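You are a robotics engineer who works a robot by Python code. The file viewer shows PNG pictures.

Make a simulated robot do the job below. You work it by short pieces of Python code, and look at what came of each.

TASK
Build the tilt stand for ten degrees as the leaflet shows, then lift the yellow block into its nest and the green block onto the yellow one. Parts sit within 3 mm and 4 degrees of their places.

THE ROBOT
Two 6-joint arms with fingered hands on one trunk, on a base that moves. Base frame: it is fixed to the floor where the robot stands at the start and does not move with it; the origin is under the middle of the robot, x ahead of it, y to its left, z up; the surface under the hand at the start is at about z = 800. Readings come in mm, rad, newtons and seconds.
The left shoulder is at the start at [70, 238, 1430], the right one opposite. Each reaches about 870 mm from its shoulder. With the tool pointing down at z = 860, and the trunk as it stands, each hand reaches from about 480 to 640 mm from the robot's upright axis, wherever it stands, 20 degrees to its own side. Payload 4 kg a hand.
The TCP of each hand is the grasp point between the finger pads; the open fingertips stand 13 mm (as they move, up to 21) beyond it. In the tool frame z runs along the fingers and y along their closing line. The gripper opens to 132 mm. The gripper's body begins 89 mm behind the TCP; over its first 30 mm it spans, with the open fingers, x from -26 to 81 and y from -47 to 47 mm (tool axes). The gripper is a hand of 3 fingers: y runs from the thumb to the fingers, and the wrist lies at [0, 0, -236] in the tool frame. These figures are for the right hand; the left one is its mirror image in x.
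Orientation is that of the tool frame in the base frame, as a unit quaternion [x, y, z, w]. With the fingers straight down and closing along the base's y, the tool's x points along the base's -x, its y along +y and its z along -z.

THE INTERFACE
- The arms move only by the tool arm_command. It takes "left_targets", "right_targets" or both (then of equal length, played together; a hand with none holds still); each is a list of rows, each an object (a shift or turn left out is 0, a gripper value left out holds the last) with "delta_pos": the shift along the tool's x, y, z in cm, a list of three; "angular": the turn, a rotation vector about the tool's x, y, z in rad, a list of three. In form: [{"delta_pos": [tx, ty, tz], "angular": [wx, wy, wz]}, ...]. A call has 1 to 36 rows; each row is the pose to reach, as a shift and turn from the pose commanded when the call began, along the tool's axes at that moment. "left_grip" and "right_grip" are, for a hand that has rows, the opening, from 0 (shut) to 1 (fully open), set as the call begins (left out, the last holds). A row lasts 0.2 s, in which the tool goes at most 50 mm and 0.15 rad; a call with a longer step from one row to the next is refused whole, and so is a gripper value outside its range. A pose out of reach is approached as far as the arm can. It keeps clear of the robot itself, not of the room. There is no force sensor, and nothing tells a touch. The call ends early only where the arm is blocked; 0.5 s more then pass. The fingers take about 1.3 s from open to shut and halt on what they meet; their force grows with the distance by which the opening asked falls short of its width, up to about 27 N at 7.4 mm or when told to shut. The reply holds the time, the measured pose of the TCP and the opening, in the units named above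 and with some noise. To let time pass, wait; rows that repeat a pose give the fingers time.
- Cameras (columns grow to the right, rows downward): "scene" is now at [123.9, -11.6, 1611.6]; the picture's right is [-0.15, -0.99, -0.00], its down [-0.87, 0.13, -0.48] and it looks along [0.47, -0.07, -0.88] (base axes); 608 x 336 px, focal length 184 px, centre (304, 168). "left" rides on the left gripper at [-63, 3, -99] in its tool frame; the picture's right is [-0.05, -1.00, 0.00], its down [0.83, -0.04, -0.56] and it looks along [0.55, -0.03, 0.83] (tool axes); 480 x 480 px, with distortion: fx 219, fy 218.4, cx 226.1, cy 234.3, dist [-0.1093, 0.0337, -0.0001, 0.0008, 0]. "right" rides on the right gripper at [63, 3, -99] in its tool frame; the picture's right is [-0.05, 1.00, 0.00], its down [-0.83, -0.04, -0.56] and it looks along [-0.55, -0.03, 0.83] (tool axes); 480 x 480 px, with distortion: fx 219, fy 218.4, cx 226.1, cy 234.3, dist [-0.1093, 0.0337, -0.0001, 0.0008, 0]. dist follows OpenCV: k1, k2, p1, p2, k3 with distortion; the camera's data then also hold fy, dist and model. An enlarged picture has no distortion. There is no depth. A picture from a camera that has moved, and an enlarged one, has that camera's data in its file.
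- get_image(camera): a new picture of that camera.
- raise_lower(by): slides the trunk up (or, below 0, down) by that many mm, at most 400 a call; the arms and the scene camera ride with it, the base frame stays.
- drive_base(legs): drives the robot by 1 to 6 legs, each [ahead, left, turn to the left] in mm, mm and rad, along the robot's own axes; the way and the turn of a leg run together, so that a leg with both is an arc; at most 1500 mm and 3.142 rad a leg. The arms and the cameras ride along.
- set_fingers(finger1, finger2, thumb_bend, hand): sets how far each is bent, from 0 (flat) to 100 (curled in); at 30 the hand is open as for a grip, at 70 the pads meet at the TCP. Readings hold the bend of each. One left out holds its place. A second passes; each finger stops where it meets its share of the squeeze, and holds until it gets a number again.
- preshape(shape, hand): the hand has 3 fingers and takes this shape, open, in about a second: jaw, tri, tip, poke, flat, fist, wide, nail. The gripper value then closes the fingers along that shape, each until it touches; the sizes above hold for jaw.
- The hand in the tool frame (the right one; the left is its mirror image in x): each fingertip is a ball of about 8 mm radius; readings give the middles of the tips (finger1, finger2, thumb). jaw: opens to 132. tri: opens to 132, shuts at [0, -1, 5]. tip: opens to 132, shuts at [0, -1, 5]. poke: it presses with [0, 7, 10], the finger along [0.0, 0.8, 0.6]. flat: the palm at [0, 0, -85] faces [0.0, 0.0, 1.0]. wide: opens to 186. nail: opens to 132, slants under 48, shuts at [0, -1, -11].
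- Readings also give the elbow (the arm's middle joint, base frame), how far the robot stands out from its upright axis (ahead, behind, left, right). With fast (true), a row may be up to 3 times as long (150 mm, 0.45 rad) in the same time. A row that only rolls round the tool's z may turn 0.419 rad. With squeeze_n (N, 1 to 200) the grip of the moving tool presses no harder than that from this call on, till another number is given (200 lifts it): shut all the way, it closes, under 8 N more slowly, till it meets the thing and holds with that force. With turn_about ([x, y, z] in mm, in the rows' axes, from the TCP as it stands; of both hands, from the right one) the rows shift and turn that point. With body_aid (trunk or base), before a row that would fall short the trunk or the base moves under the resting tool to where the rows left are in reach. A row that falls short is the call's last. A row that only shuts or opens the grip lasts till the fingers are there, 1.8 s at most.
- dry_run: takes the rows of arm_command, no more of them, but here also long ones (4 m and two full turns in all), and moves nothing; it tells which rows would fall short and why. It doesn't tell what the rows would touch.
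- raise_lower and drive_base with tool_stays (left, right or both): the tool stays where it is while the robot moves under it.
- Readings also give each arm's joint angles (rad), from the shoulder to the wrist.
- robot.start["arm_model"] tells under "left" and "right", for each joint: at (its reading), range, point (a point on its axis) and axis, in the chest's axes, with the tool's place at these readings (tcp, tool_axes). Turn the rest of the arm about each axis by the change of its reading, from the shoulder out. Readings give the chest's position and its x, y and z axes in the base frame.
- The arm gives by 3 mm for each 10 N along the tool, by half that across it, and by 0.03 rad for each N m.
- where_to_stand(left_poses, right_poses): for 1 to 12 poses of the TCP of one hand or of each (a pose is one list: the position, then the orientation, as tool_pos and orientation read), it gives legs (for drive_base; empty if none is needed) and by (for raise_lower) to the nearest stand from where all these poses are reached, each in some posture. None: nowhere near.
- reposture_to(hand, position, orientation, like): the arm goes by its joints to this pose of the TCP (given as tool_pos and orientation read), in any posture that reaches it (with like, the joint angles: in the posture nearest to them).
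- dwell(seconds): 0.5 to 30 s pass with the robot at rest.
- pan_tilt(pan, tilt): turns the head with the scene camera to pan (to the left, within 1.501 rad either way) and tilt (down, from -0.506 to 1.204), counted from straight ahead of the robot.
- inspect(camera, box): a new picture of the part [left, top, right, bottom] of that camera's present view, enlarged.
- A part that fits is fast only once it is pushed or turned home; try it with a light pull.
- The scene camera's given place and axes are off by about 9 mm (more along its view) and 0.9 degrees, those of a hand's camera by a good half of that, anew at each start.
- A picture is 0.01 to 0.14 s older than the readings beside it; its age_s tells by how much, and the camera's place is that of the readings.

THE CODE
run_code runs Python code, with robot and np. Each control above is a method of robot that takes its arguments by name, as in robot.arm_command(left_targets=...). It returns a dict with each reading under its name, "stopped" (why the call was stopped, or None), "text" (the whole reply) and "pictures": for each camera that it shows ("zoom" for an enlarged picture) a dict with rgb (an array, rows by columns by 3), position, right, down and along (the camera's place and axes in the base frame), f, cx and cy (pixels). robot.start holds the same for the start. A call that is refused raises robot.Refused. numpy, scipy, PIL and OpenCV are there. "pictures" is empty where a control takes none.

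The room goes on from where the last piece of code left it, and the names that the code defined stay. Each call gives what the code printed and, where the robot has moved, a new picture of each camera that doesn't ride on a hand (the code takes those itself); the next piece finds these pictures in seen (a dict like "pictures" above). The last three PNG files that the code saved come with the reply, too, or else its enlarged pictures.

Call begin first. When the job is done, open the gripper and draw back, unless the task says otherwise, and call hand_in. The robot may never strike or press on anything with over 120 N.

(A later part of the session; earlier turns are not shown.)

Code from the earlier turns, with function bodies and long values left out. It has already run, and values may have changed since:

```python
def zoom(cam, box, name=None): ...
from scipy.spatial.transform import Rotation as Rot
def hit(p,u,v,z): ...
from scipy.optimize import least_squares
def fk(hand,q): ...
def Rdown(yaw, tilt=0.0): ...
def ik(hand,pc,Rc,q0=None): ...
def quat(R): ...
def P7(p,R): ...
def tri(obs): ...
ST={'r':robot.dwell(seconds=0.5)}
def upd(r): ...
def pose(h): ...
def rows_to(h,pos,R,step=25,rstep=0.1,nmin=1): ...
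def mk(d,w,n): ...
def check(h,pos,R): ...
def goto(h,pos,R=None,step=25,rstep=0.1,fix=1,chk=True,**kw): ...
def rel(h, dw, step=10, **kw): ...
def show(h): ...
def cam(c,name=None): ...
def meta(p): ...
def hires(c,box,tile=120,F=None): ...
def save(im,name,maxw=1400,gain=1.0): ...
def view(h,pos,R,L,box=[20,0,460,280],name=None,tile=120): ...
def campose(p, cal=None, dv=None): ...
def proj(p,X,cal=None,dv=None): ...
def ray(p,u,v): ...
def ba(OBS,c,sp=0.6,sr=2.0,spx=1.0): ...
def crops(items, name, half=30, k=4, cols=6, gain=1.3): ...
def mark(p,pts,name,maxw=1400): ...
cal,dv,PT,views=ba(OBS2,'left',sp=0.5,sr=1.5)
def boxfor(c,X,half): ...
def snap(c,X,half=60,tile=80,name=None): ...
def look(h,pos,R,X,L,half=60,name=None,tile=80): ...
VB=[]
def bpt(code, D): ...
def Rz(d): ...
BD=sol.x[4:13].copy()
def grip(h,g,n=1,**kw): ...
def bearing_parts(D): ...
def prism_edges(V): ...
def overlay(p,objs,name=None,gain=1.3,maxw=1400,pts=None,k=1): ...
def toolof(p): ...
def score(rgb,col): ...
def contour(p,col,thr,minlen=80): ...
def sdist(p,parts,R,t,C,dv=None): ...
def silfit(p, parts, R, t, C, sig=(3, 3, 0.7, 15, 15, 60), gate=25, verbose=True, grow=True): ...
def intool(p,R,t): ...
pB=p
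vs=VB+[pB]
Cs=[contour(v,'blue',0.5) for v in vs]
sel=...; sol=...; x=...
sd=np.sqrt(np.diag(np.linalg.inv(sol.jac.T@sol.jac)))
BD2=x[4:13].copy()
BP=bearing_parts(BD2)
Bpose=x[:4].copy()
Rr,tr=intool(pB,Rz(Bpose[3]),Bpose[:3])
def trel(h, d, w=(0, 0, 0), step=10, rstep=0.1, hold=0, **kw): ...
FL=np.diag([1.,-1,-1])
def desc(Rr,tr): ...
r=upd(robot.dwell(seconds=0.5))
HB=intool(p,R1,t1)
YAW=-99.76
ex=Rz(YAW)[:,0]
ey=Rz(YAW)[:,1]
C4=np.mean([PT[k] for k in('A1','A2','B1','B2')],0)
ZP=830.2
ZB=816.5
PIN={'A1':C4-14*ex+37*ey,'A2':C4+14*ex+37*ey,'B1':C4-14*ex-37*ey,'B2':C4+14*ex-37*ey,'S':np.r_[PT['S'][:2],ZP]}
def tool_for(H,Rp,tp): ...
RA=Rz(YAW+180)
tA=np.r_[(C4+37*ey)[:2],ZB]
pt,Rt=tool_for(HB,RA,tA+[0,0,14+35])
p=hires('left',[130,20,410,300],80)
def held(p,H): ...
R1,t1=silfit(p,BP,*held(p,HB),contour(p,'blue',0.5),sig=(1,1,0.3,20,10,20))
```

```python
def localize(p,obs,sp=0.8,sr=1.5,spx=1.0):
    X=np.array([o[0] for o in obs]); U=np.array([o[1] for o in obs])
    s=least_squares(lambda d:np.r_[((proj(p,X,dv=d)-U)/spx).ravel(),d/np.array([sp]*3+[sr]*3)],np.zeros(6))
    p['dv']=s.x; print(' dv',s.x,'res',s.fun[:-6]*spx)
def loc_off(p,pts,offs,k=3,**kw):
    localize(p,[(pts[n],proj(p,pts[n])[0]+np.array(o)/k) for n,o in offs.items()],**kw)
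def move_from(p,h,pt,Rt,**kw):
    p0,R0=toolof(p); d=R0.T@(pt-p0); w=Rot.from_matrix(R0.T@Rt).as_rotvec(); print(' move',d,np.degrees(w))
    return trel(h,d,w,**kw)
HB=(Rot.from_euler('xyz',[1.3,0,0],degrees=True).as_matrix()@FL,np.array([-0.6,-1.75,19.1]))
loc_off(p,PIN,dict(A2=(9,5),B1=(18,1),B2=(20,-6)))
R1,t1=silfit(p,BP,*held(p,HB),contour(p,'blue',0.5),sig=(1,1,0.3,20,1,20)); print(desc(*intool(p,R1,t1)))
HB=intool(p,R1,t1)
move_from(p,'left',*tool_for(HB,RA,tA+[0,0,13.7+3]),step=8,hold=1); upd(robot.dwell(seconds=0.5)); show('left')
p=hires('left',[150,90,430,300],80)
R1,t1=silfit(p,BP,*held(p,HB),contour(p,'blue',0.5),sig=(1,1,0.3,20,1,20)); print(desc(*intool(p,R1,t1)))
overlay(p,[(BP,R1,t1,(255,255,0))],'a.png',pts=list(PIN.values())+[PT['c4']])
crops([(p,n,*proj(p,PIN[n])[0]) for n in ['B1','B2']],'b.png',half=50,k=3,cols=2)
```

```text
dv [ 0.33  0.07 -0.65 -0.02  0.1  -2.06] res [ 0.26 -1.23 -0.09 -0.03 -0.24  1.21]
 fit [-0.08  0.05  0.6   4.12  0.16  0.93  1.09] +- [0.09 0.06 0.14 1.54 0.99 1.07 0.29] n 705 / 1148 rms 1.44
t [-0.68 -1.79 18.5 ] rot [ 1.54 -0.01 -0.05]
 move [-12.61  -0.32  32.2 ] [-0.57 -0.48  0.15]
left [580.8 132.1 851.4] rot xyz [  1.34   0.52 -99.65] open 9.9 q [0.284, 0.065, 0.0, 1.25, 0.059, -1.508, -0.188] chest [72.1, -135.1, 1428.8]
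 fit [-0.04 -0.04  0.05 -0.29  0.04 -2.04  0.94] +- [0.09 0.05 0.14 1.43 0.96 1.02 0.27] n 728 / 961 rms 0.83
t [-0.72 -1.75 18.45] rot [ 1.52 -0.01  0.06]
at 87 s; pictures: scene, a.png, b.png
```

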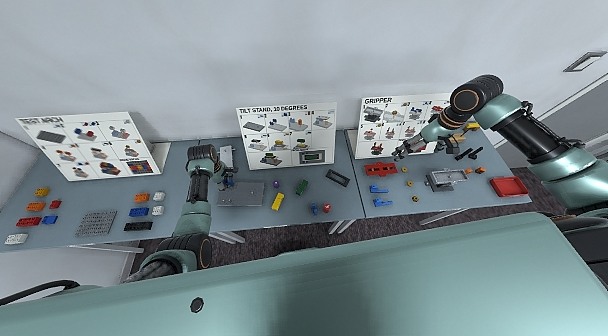

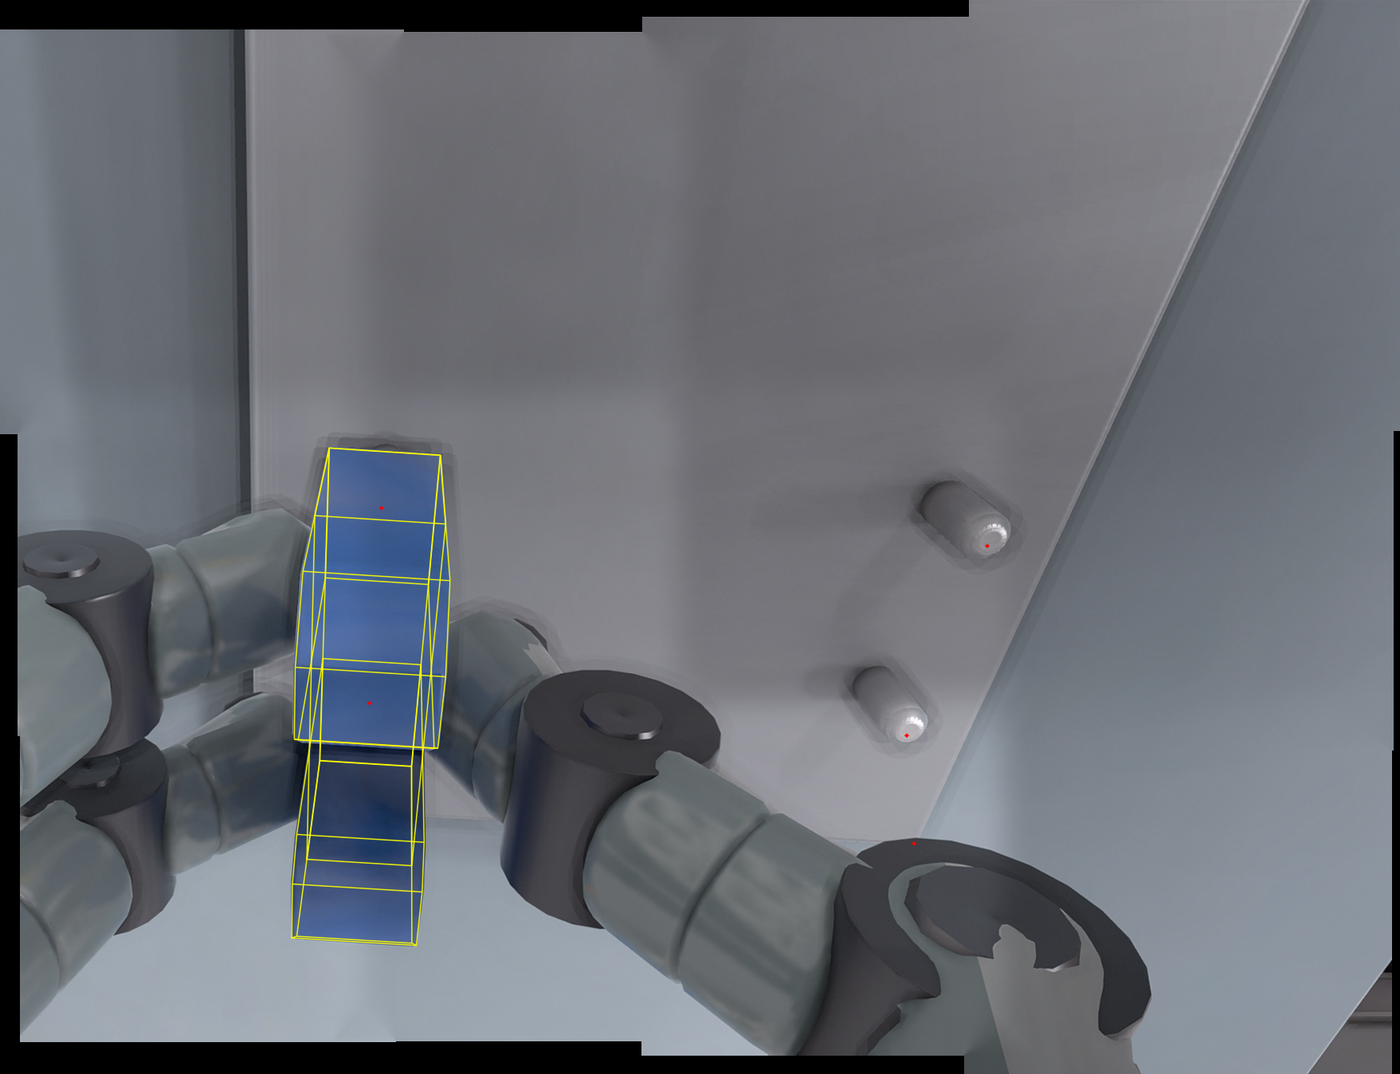

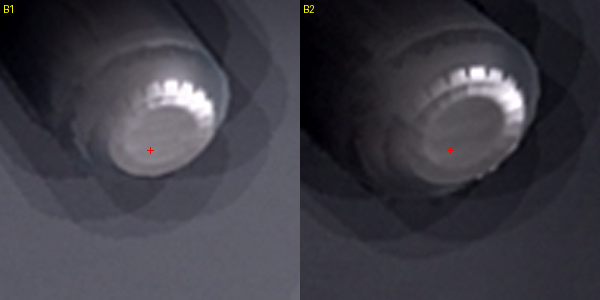

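```python
HB=intool(p,R1,t1)
loc_off(p,PIN,dict(B1=(11,-15),B2=(15,-22)))
Rp,tp=held(p,HB); print('err ex,ey,z',(tp-tA)@ex,(tp-tA)@ey,tp[2]-ZB,Rot.from_matrix(RA.T@Rp).as_euler('xyz',degrees=True))
move_from(p,'left',*tool_for(HB,RA,tA+[0,0,13.7+1]),hold=1)
rel('left',[0,0,-8],step=2); upd(robot.dwell(seconds=0.5)); show('left')
p=hires('left',[150,90,430,300],80)
R1,t1=silfit(p,BP,*held(p,HB),contour(p,'blue',0.5),sig=(1,1,2,20,10,20)); print(desc(*intool(p,R1,t1)))
overlay(p,[(BP,R1,t1,(255,255,0))],'a.png',pts=list(PIN.values())+[PT['c4']])
crops([(p,n,*proj(p,PIN[n])[0]) for n in ['B1','B2']],'b.png',half=50,k=3,cols=2)
```

```text
dv [ 0.2   0.74 -0.15  0.23 -0.11 -0.11] res [ 0.19 -0.27 -0.18  0.32]
err ex,ey,z -0.5496268155791956 0.11473240489276282 17.020552052305447 [ 0.19 -0.45 -0.04]
 move [-0.42 -0.23  2.31] [-0.19 -0.45 -0.06]
left [580.2 133.  840.7] rot xyz [  1.63  -0.03 -99.66] open 9.9 q [0.288, 0.068, 0.0, 1.21, 0.073, -1.468, -0.192] chest [71.7, -135.1, 1428.8]
 fit [-0.15  0.31  0.1  14.03  6.02 -2.54  0.91] +- [0.1  0.05 0.16 1.38 2.61 0.96 0.28] n 775 / 778 rms 0.78
t [-0.87 -2.05 18.34] rot [ 2.32 -0.36  0.2 ]
at 90 s; pictures: scene, a.png, b.png
```

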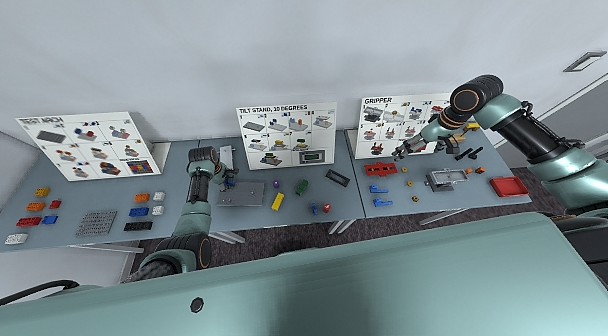

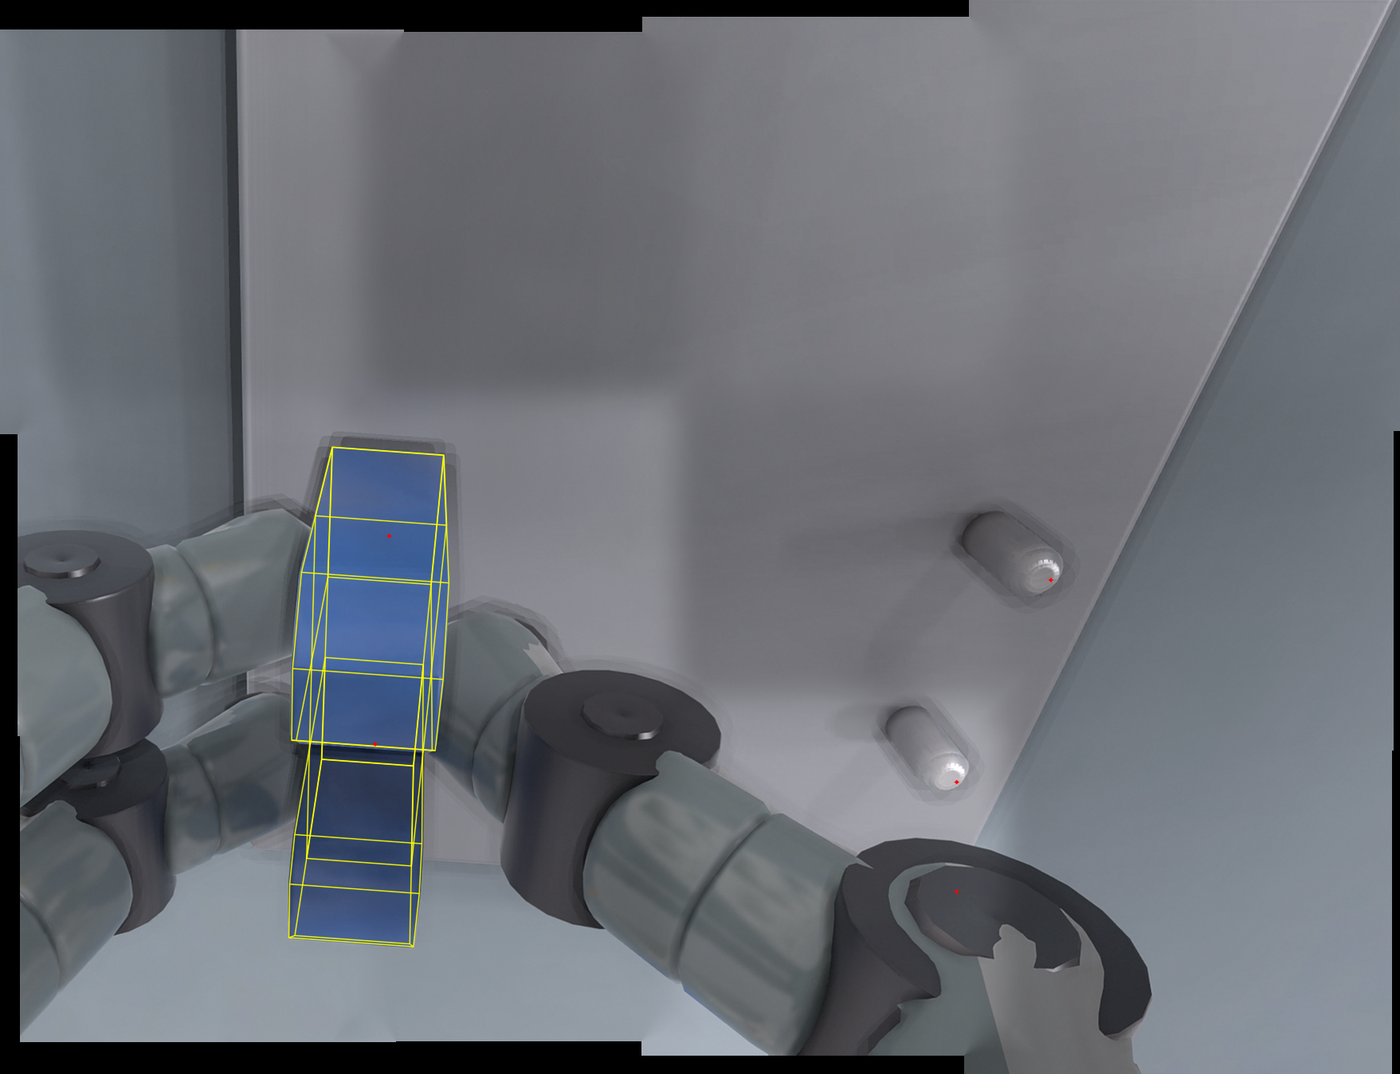

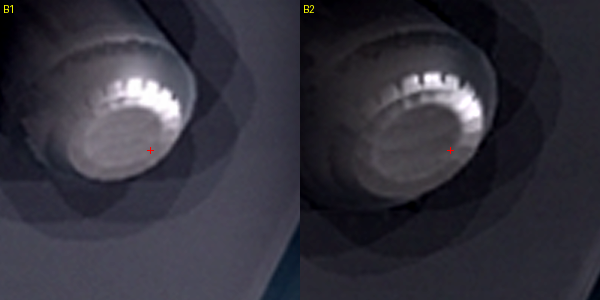

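```python
HB=intool(p,R1,t1)
loc_off(p,PIN,dict(B1=(-27,-10),B2=(-33,-12)))
Rp,tp=held(p,HB); print('err ex,ey,z',(tp-tA)@ex,(tp-tA)@ey,tp[2]-ZB,Rot.from_matrix(RA.T@Rp).as_euler('xyz',degrees=True))
rel('left',[0,0,-(tp[2]-ZB)-1.5],step=2); upd(robot.dwell(seconds=0.5)); show('left')
p=hires('left',[150,90,430,300],80)
R1,t1=silfit(p,BP,*held(p,HB),contour(p,'blue',0.5),sig=(1,1,2,20,10,20)); print(desc(*intool(p,R1,t1)),t1)
overlay(p,[(BP,R1,t1,(255,255,0))],'a.png',pts=list(PIN.values())+[PT['c4']])
crops([(p,n,*proj(p,PIN[n])[0]) for n in ['B1','B2']],'b.png',half=50,k=3,cols=2)
```

```text
dv [-0.76  0.27  0.32 -0.    0.39 -0.05] res [-0.2  -0.31  0.29  0.32]
err ex,ey,z -0.8574923281498847 -0.03600853477093742 6.2508282709554805 [ 0.56  0.47 -0.11]
left [580.  132.6 834.2] rot xyz [  1.79  -0.01 -99.74] open 10.0 q [0.291, 0.068, 0.0, 1.185, 0.073, -1.445, -0.194] chest [72.1, -134.8, 1428.9]
 fit [ -0.08  -0.21   0.21 -12.03  -3.04   0.29   0.88] +- [0.1  0.05 0.17 1.41 3.05 0.96 0.29] n 786 / 796 rms 0.78
t [-0.95 -1.84 18.14] rot [ 1.63 -0.19  0.19] [580.39 132.42 817.17]
at 91 s; pictures: scene, a.png, b.png
```

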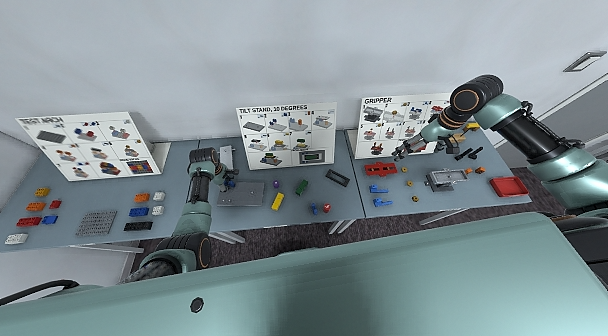

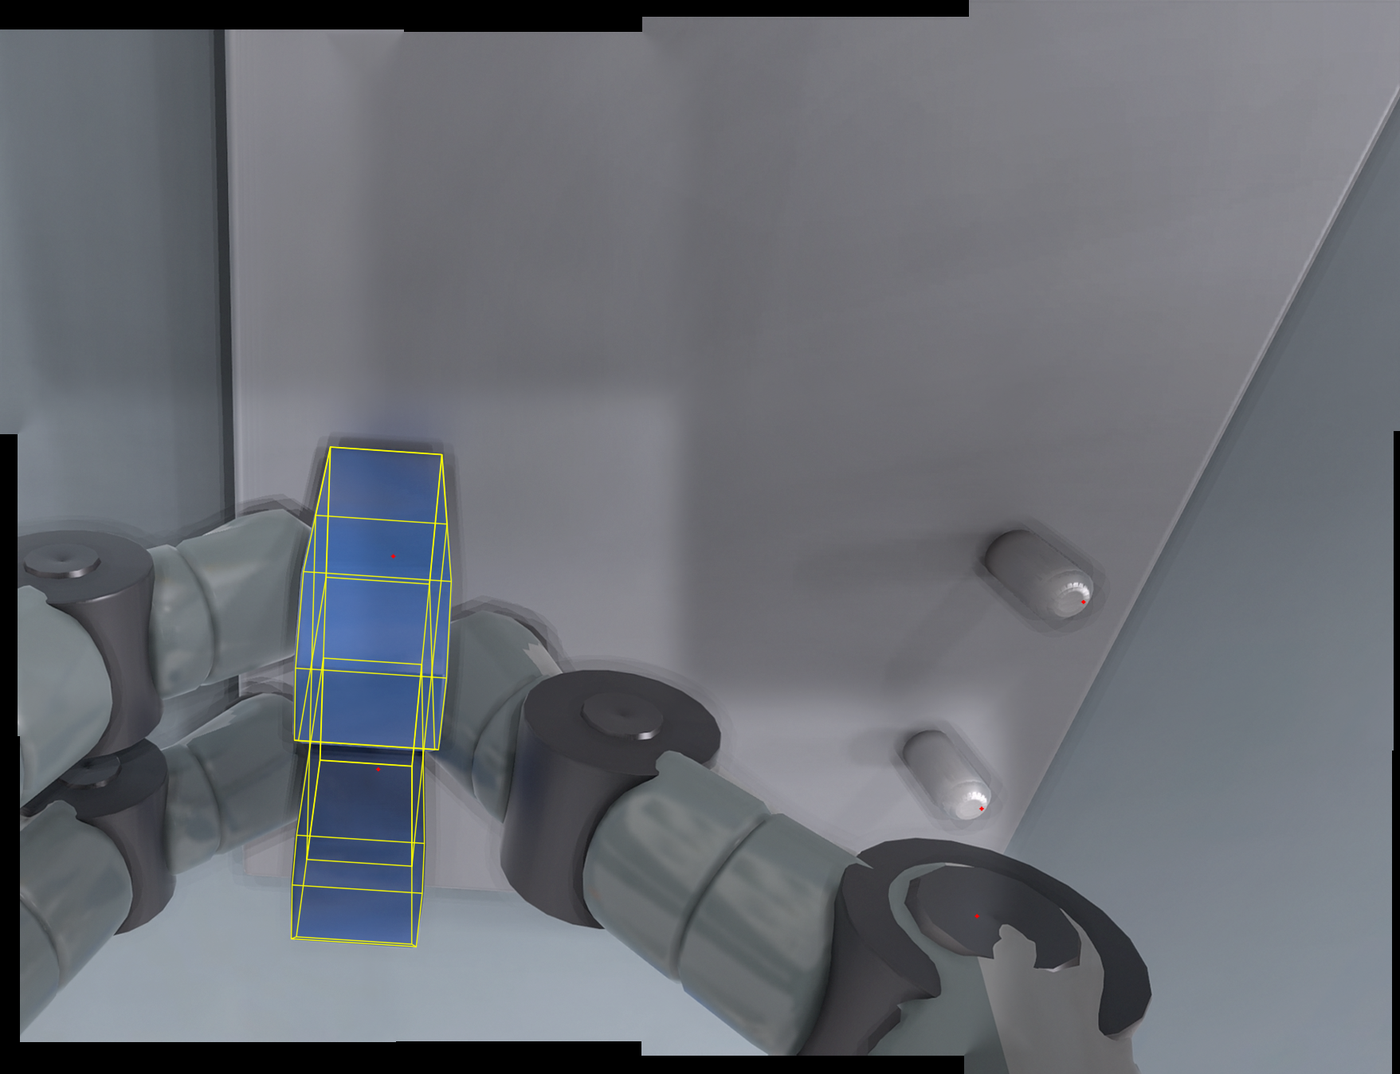

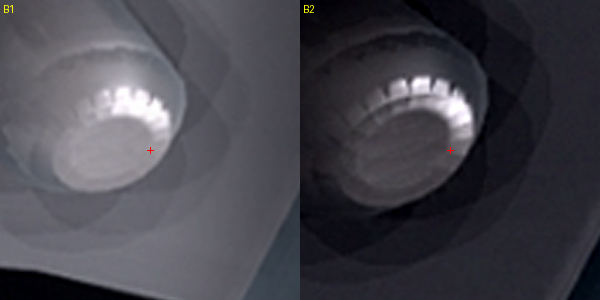

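```python
rel('left',[0,0,-2],step=1); upd(robot.dwell(seconds=0.5)); show('left')
rel('left',[0,0,2.5],step=1.5); show('left')
r=grip('left',0.22,n=3); print(r['left_opening'])
rel('left',[0,0,50],step=10); show('left')
goto('left',[560,125,905],Rdown(-150),fix=0); upd(robot.dwell(seconds=0.5))
p=hires('left',[100,20,380,300],100)
R1,t1=silfit(p,BP,RA,tA,contour(p,'blue',0.5),sig=(1,1,1,10,10,20)); print(t1,tA)
overlay(p,[(BP,RA,tA,(255,255,0))],'a.png',pts=list(PIN.values())+[PT['c4']])
```

```text
left [580.7 132.4 834.6] rot xyz [  1.87   0.08 -99.74] open 10.1 q [0.293, 0.068, 0.0, 1.18, 0.073, -1.442, -0.195] chest [69.9, -135.3, 1429.4]
left [580.5 132.3 834.8] rot xyz [  1.79  -0.01 -99.74] open 10.1 q [0.291, 0.068, 0.0, 1.187, 0.073, -1.447, -0.194] chest [71.8, -134.7, 1428.9]
30.0
left [580.7 133.3 885.9] rot xyz [  1.79  -0.01 -99.74] open 30.0 q [0.274, 0.08, 0.0, 1.367, 0.084, -1.607, -0.183] chest [72.0, -134.3, 1429.0]
 fit [ 0.68 -1.4   0.98  7.44  3.2  -2.03 -0.51] +- [0.16 0.2  0.47 3.23 3.61 2.83 0.33] n 326 / 355 rms 0.96
[580.22 132.45 817.48] [578.72 132.02 816.5 ]
at 99 s; pictures: scene, a.png
```

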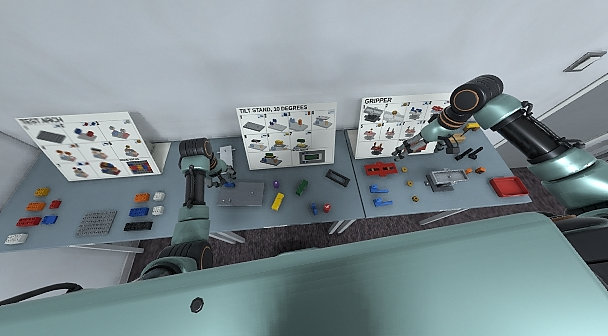

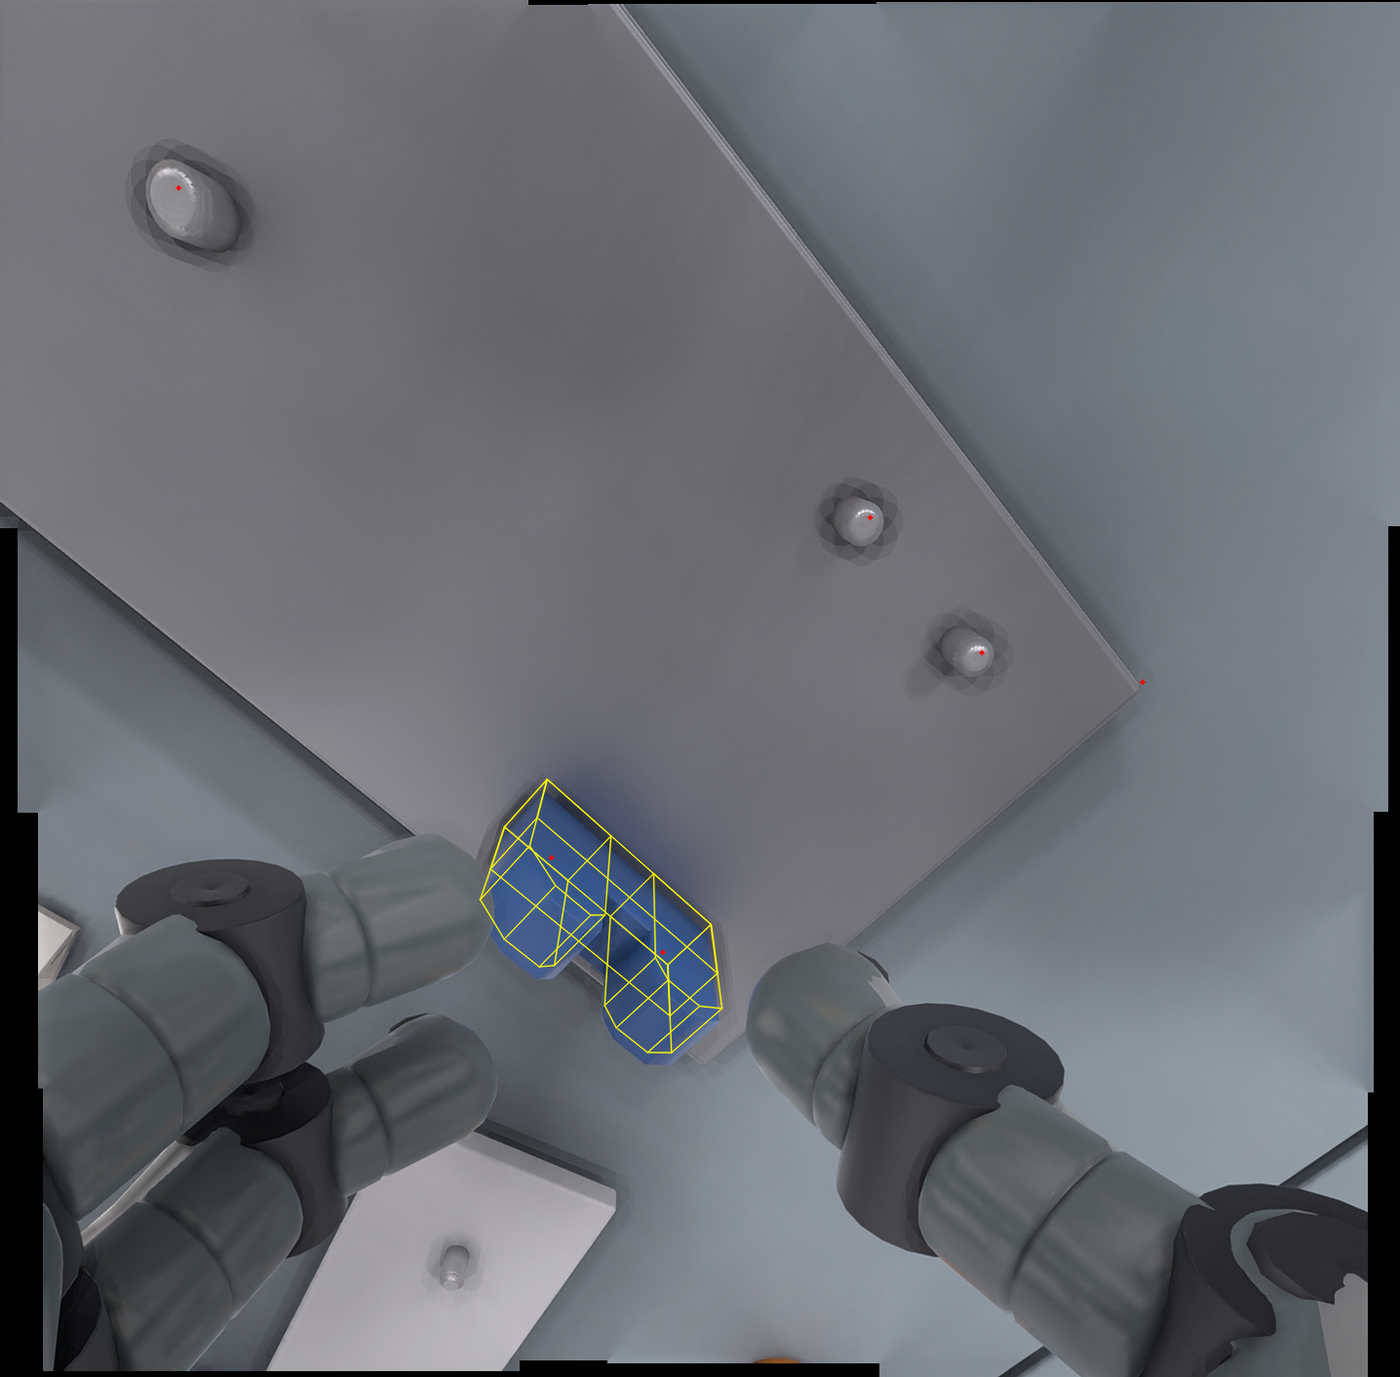

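```python
goto('left',[520,130,960],Rdown(-100),fix=0); show('left')
ps0=hires('scene',[170,135,370,250],tile=110)
r=upd(robot.pan_tilt(pan=-1.3,tilt=0.8)); save(r['pictures']['scene'],'a.png'); pR=r['pictures']['scene']; pR['cam']='scene'
r=upd(robot.pan_tilt(pan=-0.147,tilt=1.072))
save(ps0,'b.png'); print(ps0['rgb'].shape)
cam('right','c.png')
```

```text
left [520.1 130.8 960.8] rot xyz [ -0.1    0.24 -99.66] open 30.0 q [0.133, 0.096, 0.0, 1.791, 0.096, -1.922, -0.148] chest [71.6, -134.3, 1429.0]
Traceback (most recent call last):
  File "code29", line 3, in <module>
    r=upd(robot.pan_tilt(pan=-1.3,tilt=0.8)); save(r['pictures']['scene'],'a.png'); pR=r['pictures']['scene']; pR['cam']='scene'
                                                   ~~~~~~~~~~~~~^^^^^^^^^
KeyError: 'scene'
at 103 s; pictures: scene, 443_zoom.png, 444_zoom.png, 445_zoom.png
```

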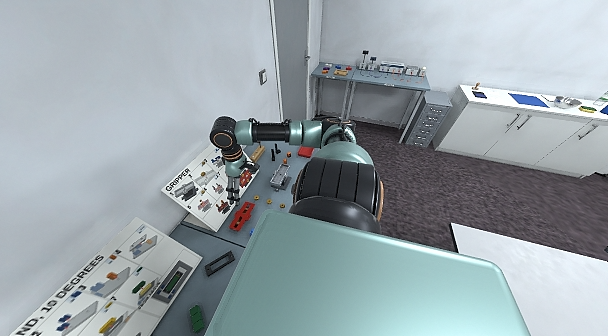

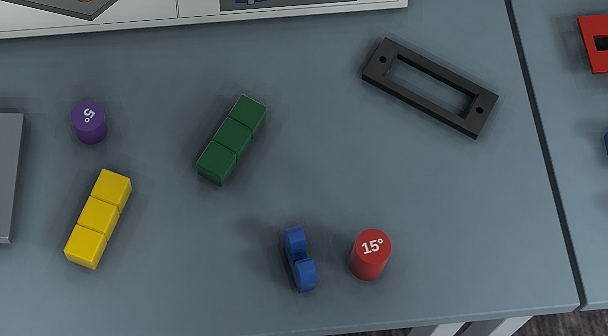

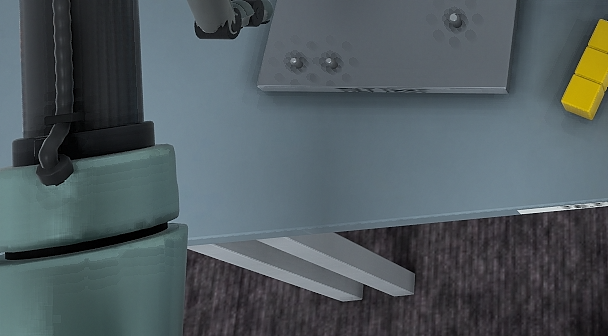

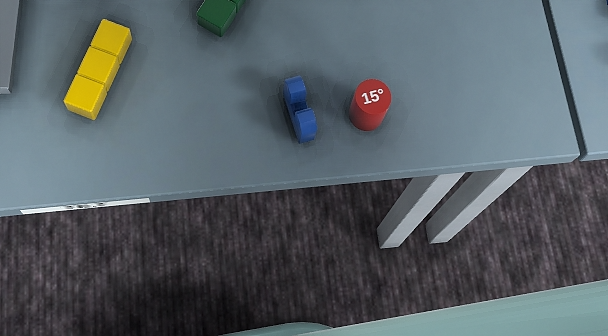

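```python
pR=seen['scene']; pR['cam']='scene'
print('white table',hit(pR,451,223,750),hit(pR,608,250,750),hit(pR,465,290,750))
print('far bench',hit(pR,312,80,800),hit(pR,430,92,800),'wall',hit(pR,262,78,1100))
r=upd(robot.pan_tilt(pan=-0.147,tilt=1.072))
save(ps0,'b.png'); print(ps0['rgb'].shape)
pr=cam('right','c.png')
z=zoom('scene',[260,190,370,250],'a.png'); z['cam']='scene'
print(hit(z,388,247,0),hit(z,437,243,0),'edge',hit(z,578,157,800))
```

```text
white table [-466.96 -867.22  750.  ] [-1138.64  -912.66   750.  ] [-443.13 -554.97  750.  ]
far bench [  652.42 -2401.74   800.  ] [ -616.8  -2421.52   800.  ] wall [  846.59 -1551.94  1100.  ]
(635, 1104, 3)
[ 402.33 -396.41    0.  ] [ 397.06 -470.79    0.  ] edge [ 342.3  -434.94  800.  ]
at 104 s; pictures: scene, b.png, c.png, a.png
```

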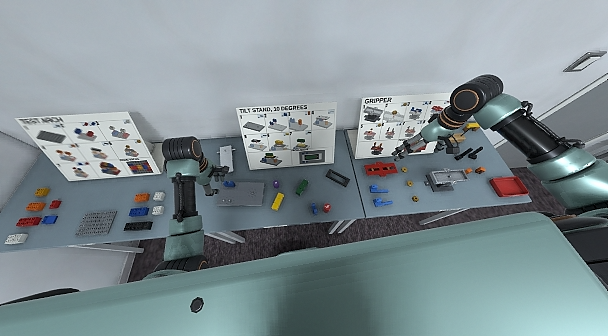

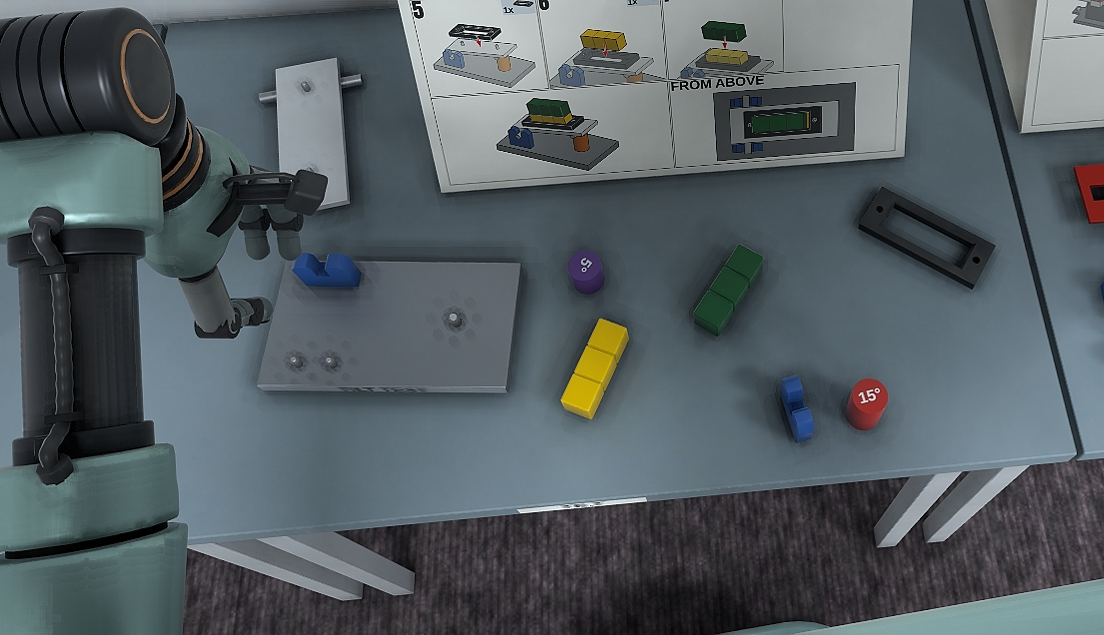

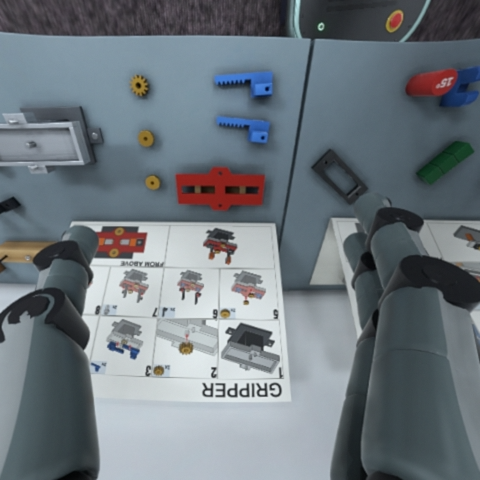

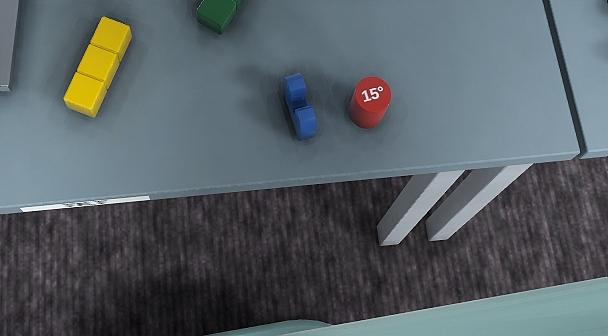

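```python
upd(robot.drive_base(legs=[[-79,-365,0]])); print(ST['r']['robot x, y, heading']); show('left')
grip('left',1.0)
V2=[]; X2=[403,-255,825]
look('left',[415,-235,930],Rdown(0),X2,V2,half=90,tile=90,name='a.png')
look('left',[400,-235,930],Rdown(-90),X2,V2,half=90,tile=90,name='b.png')
look('left',[385,-235,930],Rdown(-170),X2,V2,half=90,tile=90,name='c.png')
print([v['rgb'].shape for v in V2])
```

```text
[-8.5, -499.0, 0.003]
left [ 439.5 -232.7  961.6] rot xyz [ -0.01   0.16 -99.66] open 30.0 q [0.133, 0.093, 0.0, 1.792, 0.094, -1.923, -0.152] chest [-5.9, -498.9, 1429.0]
left [ 415.4 -234.3  928.8] rot xyz [0.23 0.23 0.12] open 132.0 q [0.038, 0.087, 0.0, 1.801, 0.087, -1.841, 1.587] chest [-6.1, -498.5, 1429.0]
left [ 399.7 -235.2  930.8] rot xyz [  0.16   0.   -90.16] open 132.0 q [-0.01, 0.089, 0.0, 1.859, 0.094, -1.843, 0.021] chest [-6.7, -498.7, 1429.7]
left [ 384.9 -233.6  929.4] rot xyz [   0.      0.   -169.79] open 132.0 q [-0.056, 0.098, 0.0, 1.906, 0.103, -1.847, -1.361] chest [-6.8, -498.8, 1429.7]
[(980, 993, 3), (998, 1023, 3), (986, 993, 3)]
at 121 s; pictures: scene, a.png, b.png, c.png
```

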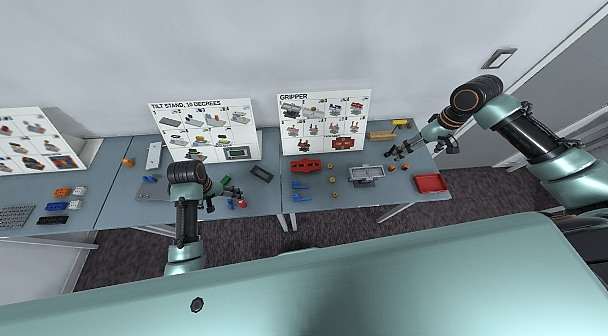

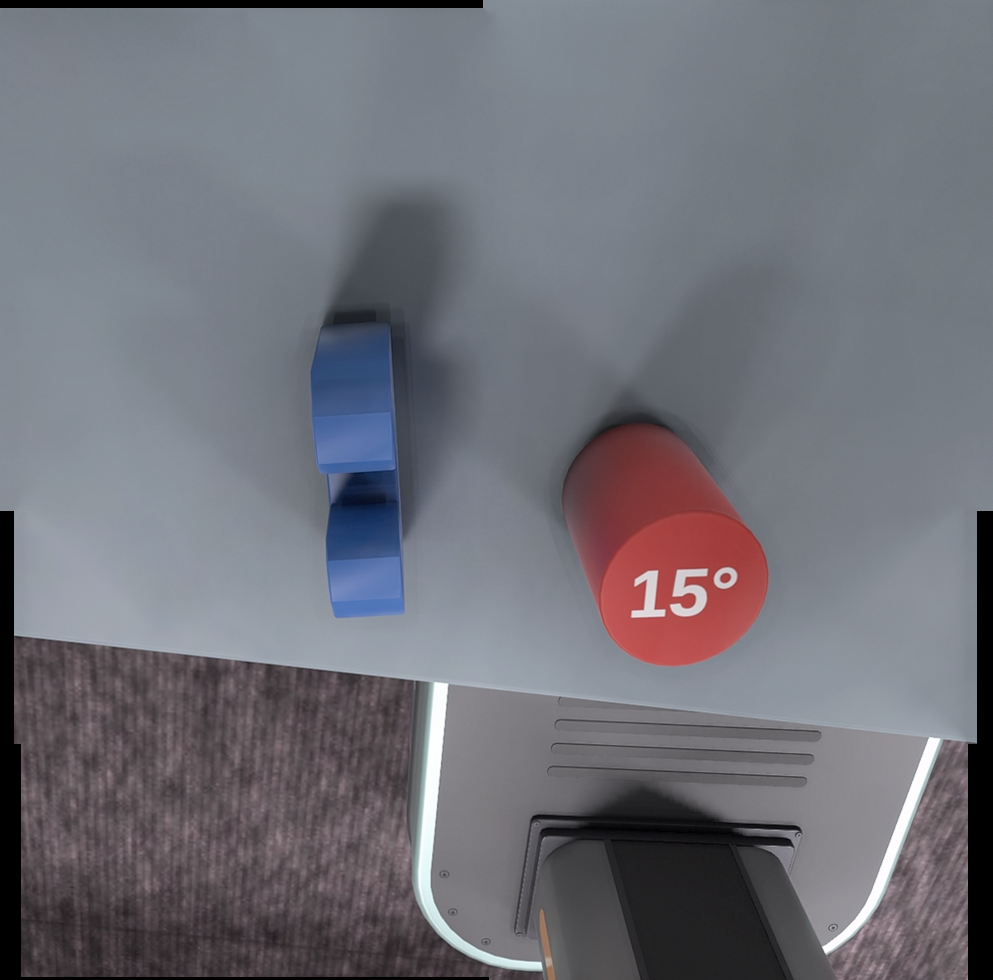

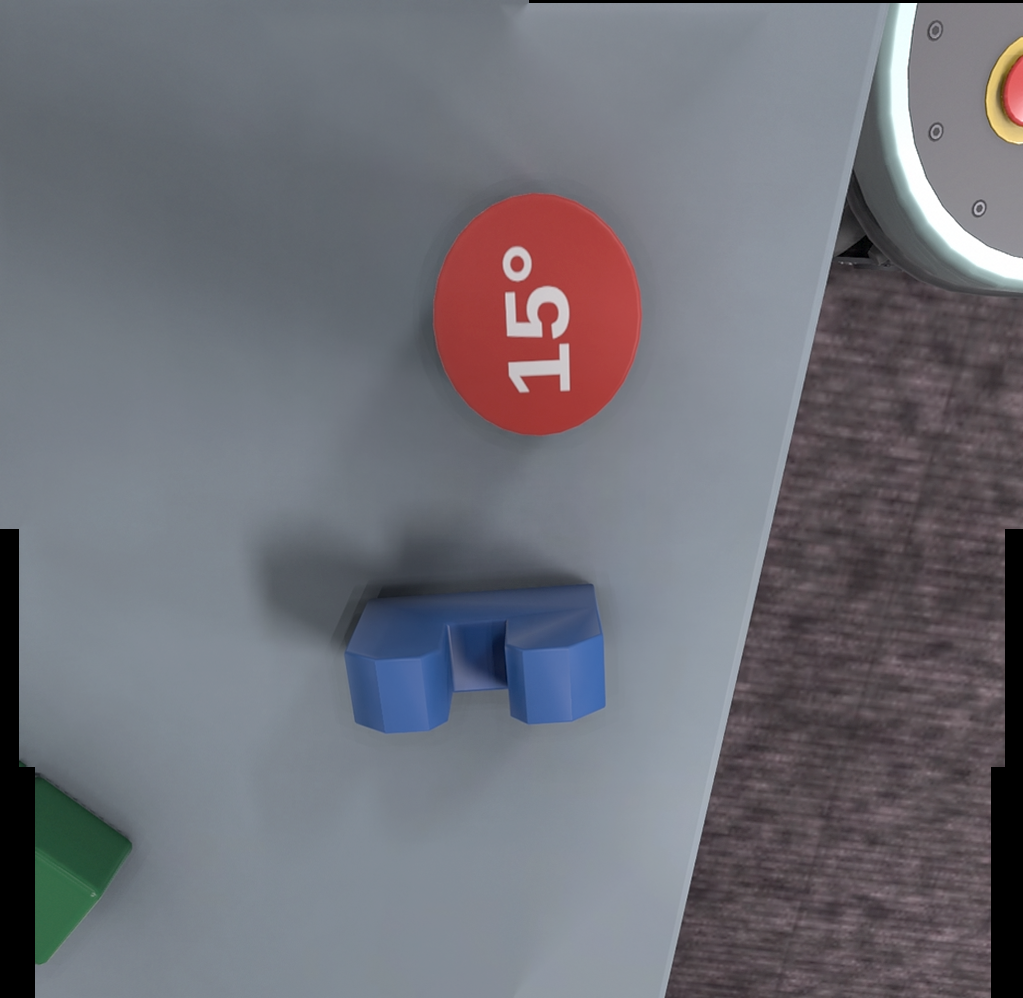

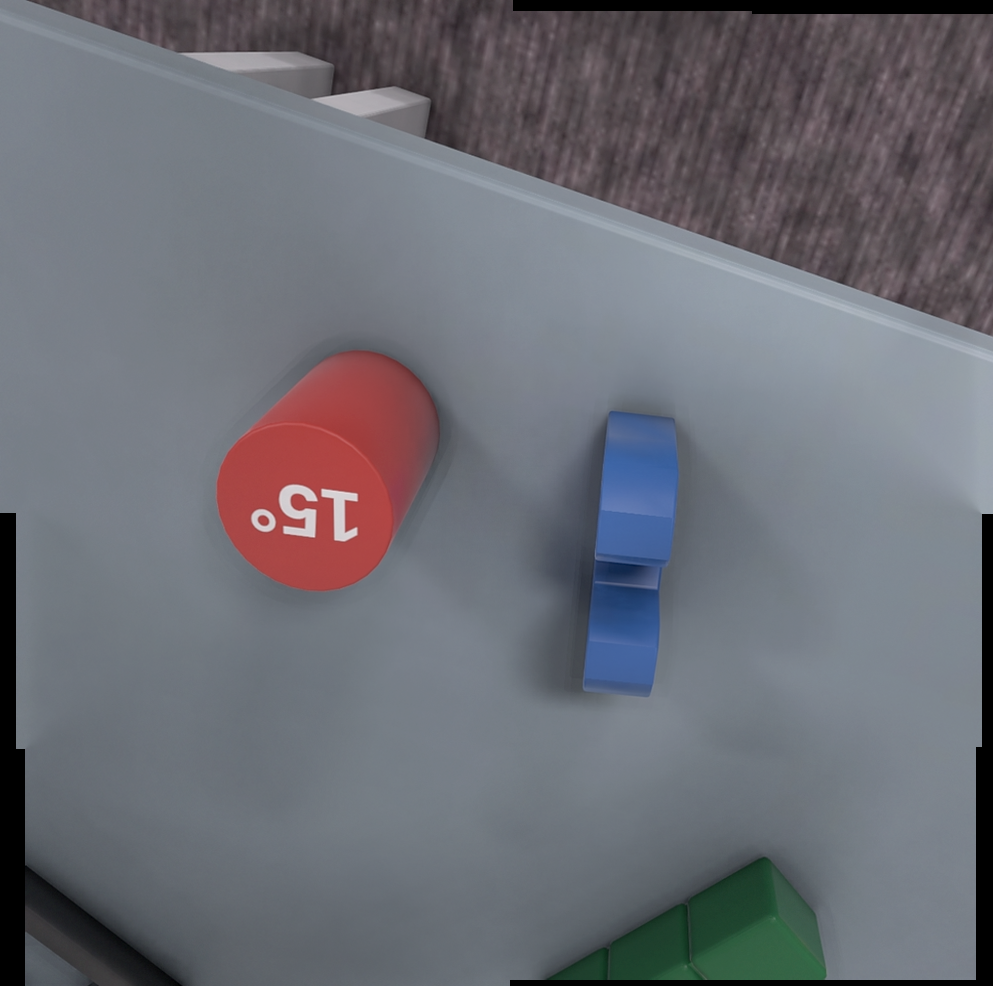

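```python
def multifit(vs,col,thr,mkparts,x0,sig,gates=(25,8,3),sp=0.6,sr=1.5,Cs=None):
    # x0: x,y,z,yaw + dims
    if Cs is None: Cs=[contour(v,col,thr) for v in vs]
    n=len(x0); x0=np.array(x0,float); x=np.r_[x0,np.zeros(6*len(vs))]
    for g in gates:
        sel=[c[np.abs(sdist(v,mkparts(x[4:n]),Rz(x[3]),x[:3],c,dv=x[n+6*i:n+6+6*i]))<g] for i,(v,c) in enumerate(zip(vs,Cs))]
        def f(x):
            parts=mkparts(x[4:n]); dv=x[n:].reshape(-1,6)
            r=[sdist(v,parts,Rz(x[3]),x[:3],c,dv=d)*np.sqrt(25/len(c)) for v,c,d in zip(vs,sel,dv)]
            return np.r_[np.concatenate(r),(dv/np.array([sp]*3+[sr]*3)).ravel(),(x[:n]-x0)/np.array(sig)]
        sol=least_squares(f,x); x=sol.x
    sd=np.sqrt(np.diag(np.linalg.inv(sol.jac.T@sol.jac)))
    print(x[:n],'+-',sd[:n],'\n',x[n:].reshape(-1,6),[(len(a),len(b)) for a,b in zip(sel,Cs)],round(2*sol.cost,1))
    for i,v in enumerate(vs): v['dv']=x[n+6*i:n+6+6*i].copy()
    return x[:n]
def cyl(r,h,z0=0,n=48):
    a=np.arange(n)*2*np.pi/n
    return np.array([[r*np.cos(t),r*np.sin(t),z] for z in(z0,z0+h) for t in a])
Xr=tri([(V2[0],684,587),(V2[1],537,314),(V2[2],305,506)]); print('red top',Xr)
Xb=tri([(V2[0],352,413),(V2[1],381,695),(V2[2],617,683)]); print(Xb)
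Xc=tri([(V2[0],367,600),(V2[1],571,684),(V2[2],638,514)]); print(Xc)
c=(Xb[0]+Xc[0])/2; yw=np.degrees(np.arctan2(*(Xb[0]-Xc[0])[1::-1]))
B2=multifit(V2,'blue',0.5,lambda d:BP,[c[0],c[1],800.7,yw],[5,5,0.7,5])
red=multifit(V2,'orange',0.25,lambda d:[cyl(*d)],[Xr[0][0],Xr[0][1],800.7,0,13,Xr[0][2]-800.7],[5,5,0.7,0.1,3,5])
print('red in bearing axes',Rz(B2[3]).T@(red[:3]-B2[:3]))
ims=[]
for sh in ['tri','tip','nail']:
    r=upd(robot.preshape(shape=sh,hand='left')); print(sh,r['left_opening'],r['left_fingertips'])
    r=grip('left',0.35); r=upd(robot.dwell(seconds=0.5)); print(sh,r['left_opening'],r['left_fingertips']); ims.append(cam('left')['rgb'])
r=upd(robot.preshape(shape='jaw',hand='left'))
save(np.hstack(ims),'a.png',maxw=1500)
```

```text
red top (array([ 400.53, -286.62,  848.14]), [0.54, 0.79, 0.39])
(array([ 423.86, -229.84,  840.83]), [0.53, 0.84, 0.49])
(array([ 391.8 , -233.55,  840.77]), [0.54, 0.89, 0.56])
[ 407.33 -231.62  800.71    7.03] +- [0.4  0.39 0.39 0.12] 
 [[ 0.71 -0.41  0.86  0.35 -1.32  0.61]
 [-0.72  0.64 -0.12 -0.61  1.12 -0.47]
 [ 0.01 -0.23 -0.75 -0.02  0.71  0.21]] [(332, 351), (371, 376), (339, 339)] 94.6
[ 400.49 -286.18  800.87    0.     13.91   48.95] +- [0.39 0.39 0.63 0.1  0.05 0.33] 
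 [[ 0.52 -0.15  0.32 -0.31 -0.78  0.22]
 [-0.38  0.42 -0.7   0.41  0.41  0.02]
 [-0.14 -0.28  0.26  0.7   0.01 -0.19]] [(262, 550), (321, 759), (288, 519)] 40.1
red in bearing axes [-13.47 -53.32   0.16]
tri 132.0 [[-11.5, 74.1, 4.5], [11.3, 74.1, 4.8], [-0.9, -74.9, 4.3]]
tri 46.9 [[-11.7, 31.4, 4.7], [12.0, 31.1, 5.1], [0.3, -32.0, 3.7]]
tip 131.7 [[-12.1, 70.4, 6.5], [12.4, 71.0, 6.6], [-0.3, -73.6, 5.3]]
tip 46.3 [[-11.9, 30.8, 4.6], [12.5, 31.3, 4.7], [-0.6, -31.2, 3.8]]
nail 122.7 [[-11.7, 70.7, 4.8], [12.0, 70.7, 5.5], [0.0, -73.2, 4.3]]
nail 47.3 [[-11.8, 31.1, -10.7], [12.1, 30.1, -10.7], [-0.1, -31.9, -11.8]]
at 133 s; pictures: scene, a.png
```

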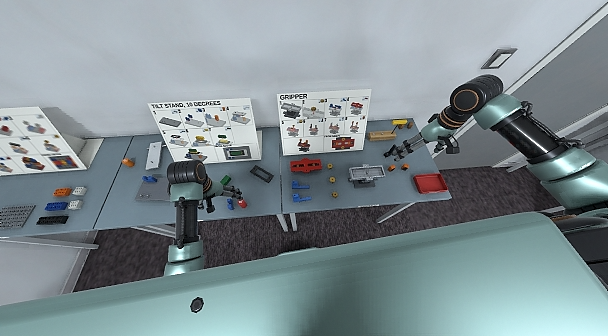

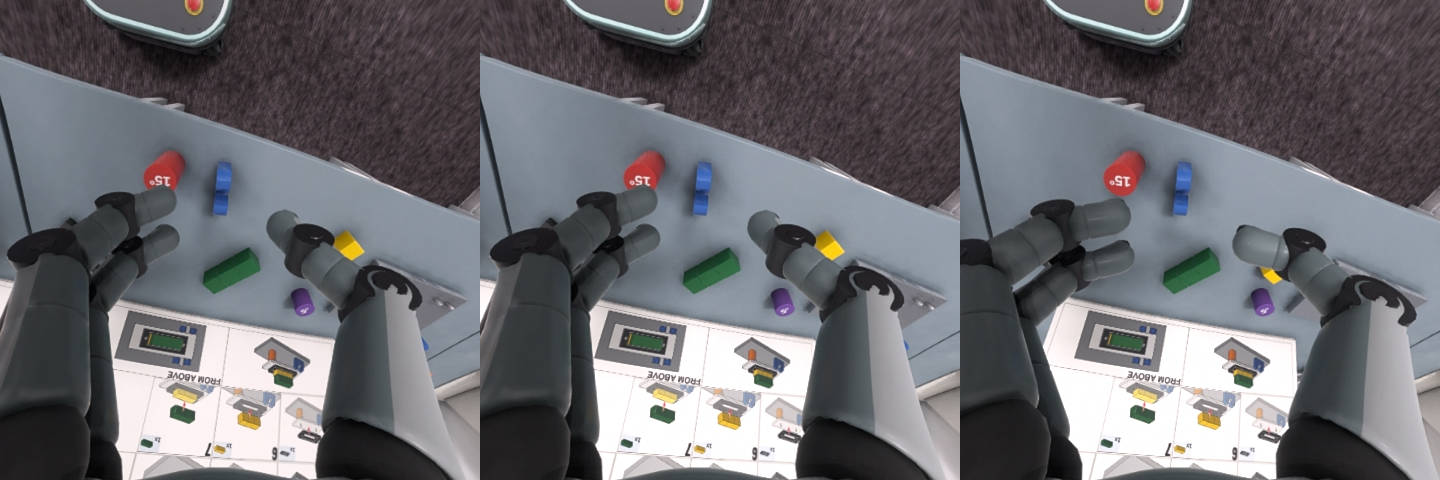

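```python
grip('left',0.5)
Rg=Rdown(B2[3]-90)
goto('left',[B2[0],B2[1],925],Rg,fix=0)
goto('left',[B2[0],B2[1],872],Rg,fix=0,step=15); upd(robot.dwell(seconds=0.5)); show('left')
RB2=Rz(B2[3])
p=snap('left',B2[:3]+[0,0,20],90)
R1,t1=silfit(p,BP,RB2,B2[:3],contour(p,'blue',0.5),sig=(3,3,0.5,2,2,30)); print(desc(*intool(p,R1,t1)))
overlay(p,[(BP,R1,t1,(255,255,0))],'a.png')
move_from(p,'left',t1+[0,0,29],Rdown(np.degrees(np.arctan2(R1[1,0],R1[0,0]))-90),step=8,hold=1); upd(robot.dwell(seconds=0.5)); show('left')
p=snap('left',B2[:3]+[0,0,20],110)
R1,t1=silfit(p,BP,RB2,B2[:3],contour(p,'blue',0.5),sig=(3,3,0.5,2,2,30)); print(desc(*intool(p,R1,t1)))
overlay(p,[(BP,R1,t1,(255,255,0))],'b.png')
```

```text
left [ 407.9 -233.2  871.9] rot xyz [  0.23  -0.26 -82.78] open 66.0 q [-0.005, 0.084, 0.0, 1.669, 0.089, -1.658, 0.131] chest [-6.6, -498.8, 1429.7]
 fit [ 0.98  0.6   0.01  3.75 -1.51  0.14  0.05] +- [0.05 0.12 0.26 1.52 1.74 2.08 0.29] n 595 / 595 rms 0.95
t [ 1.01 -0.44 70.67] rot [ 0.39 -0.14 90.17]
 move [ 0.91 -0.32 41.67] [0.23 0.18 0.17]
left [ 406.8 -231.4  831.2] rot xyz [  0.18   0.31 -82.78] open 66.0 q [0.007, 0.072, 0.0, 1.525, 0.066, -1.527, 0.119] chest [-6.6, -498.8, 1429.7]
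 fit [ 0.41  0.93 -0.11  2.67 -2.36 -1.69  0.63] +- [0.04 0.09 0.14 1.43 1.53 1.92 0.29] n 821 / 881 rms 1.03
t [-0.53 -1.34 30.02] rot [-0.16 -0.05 90.29]
at 143 s; pictures: scene, a.png, b.png
```

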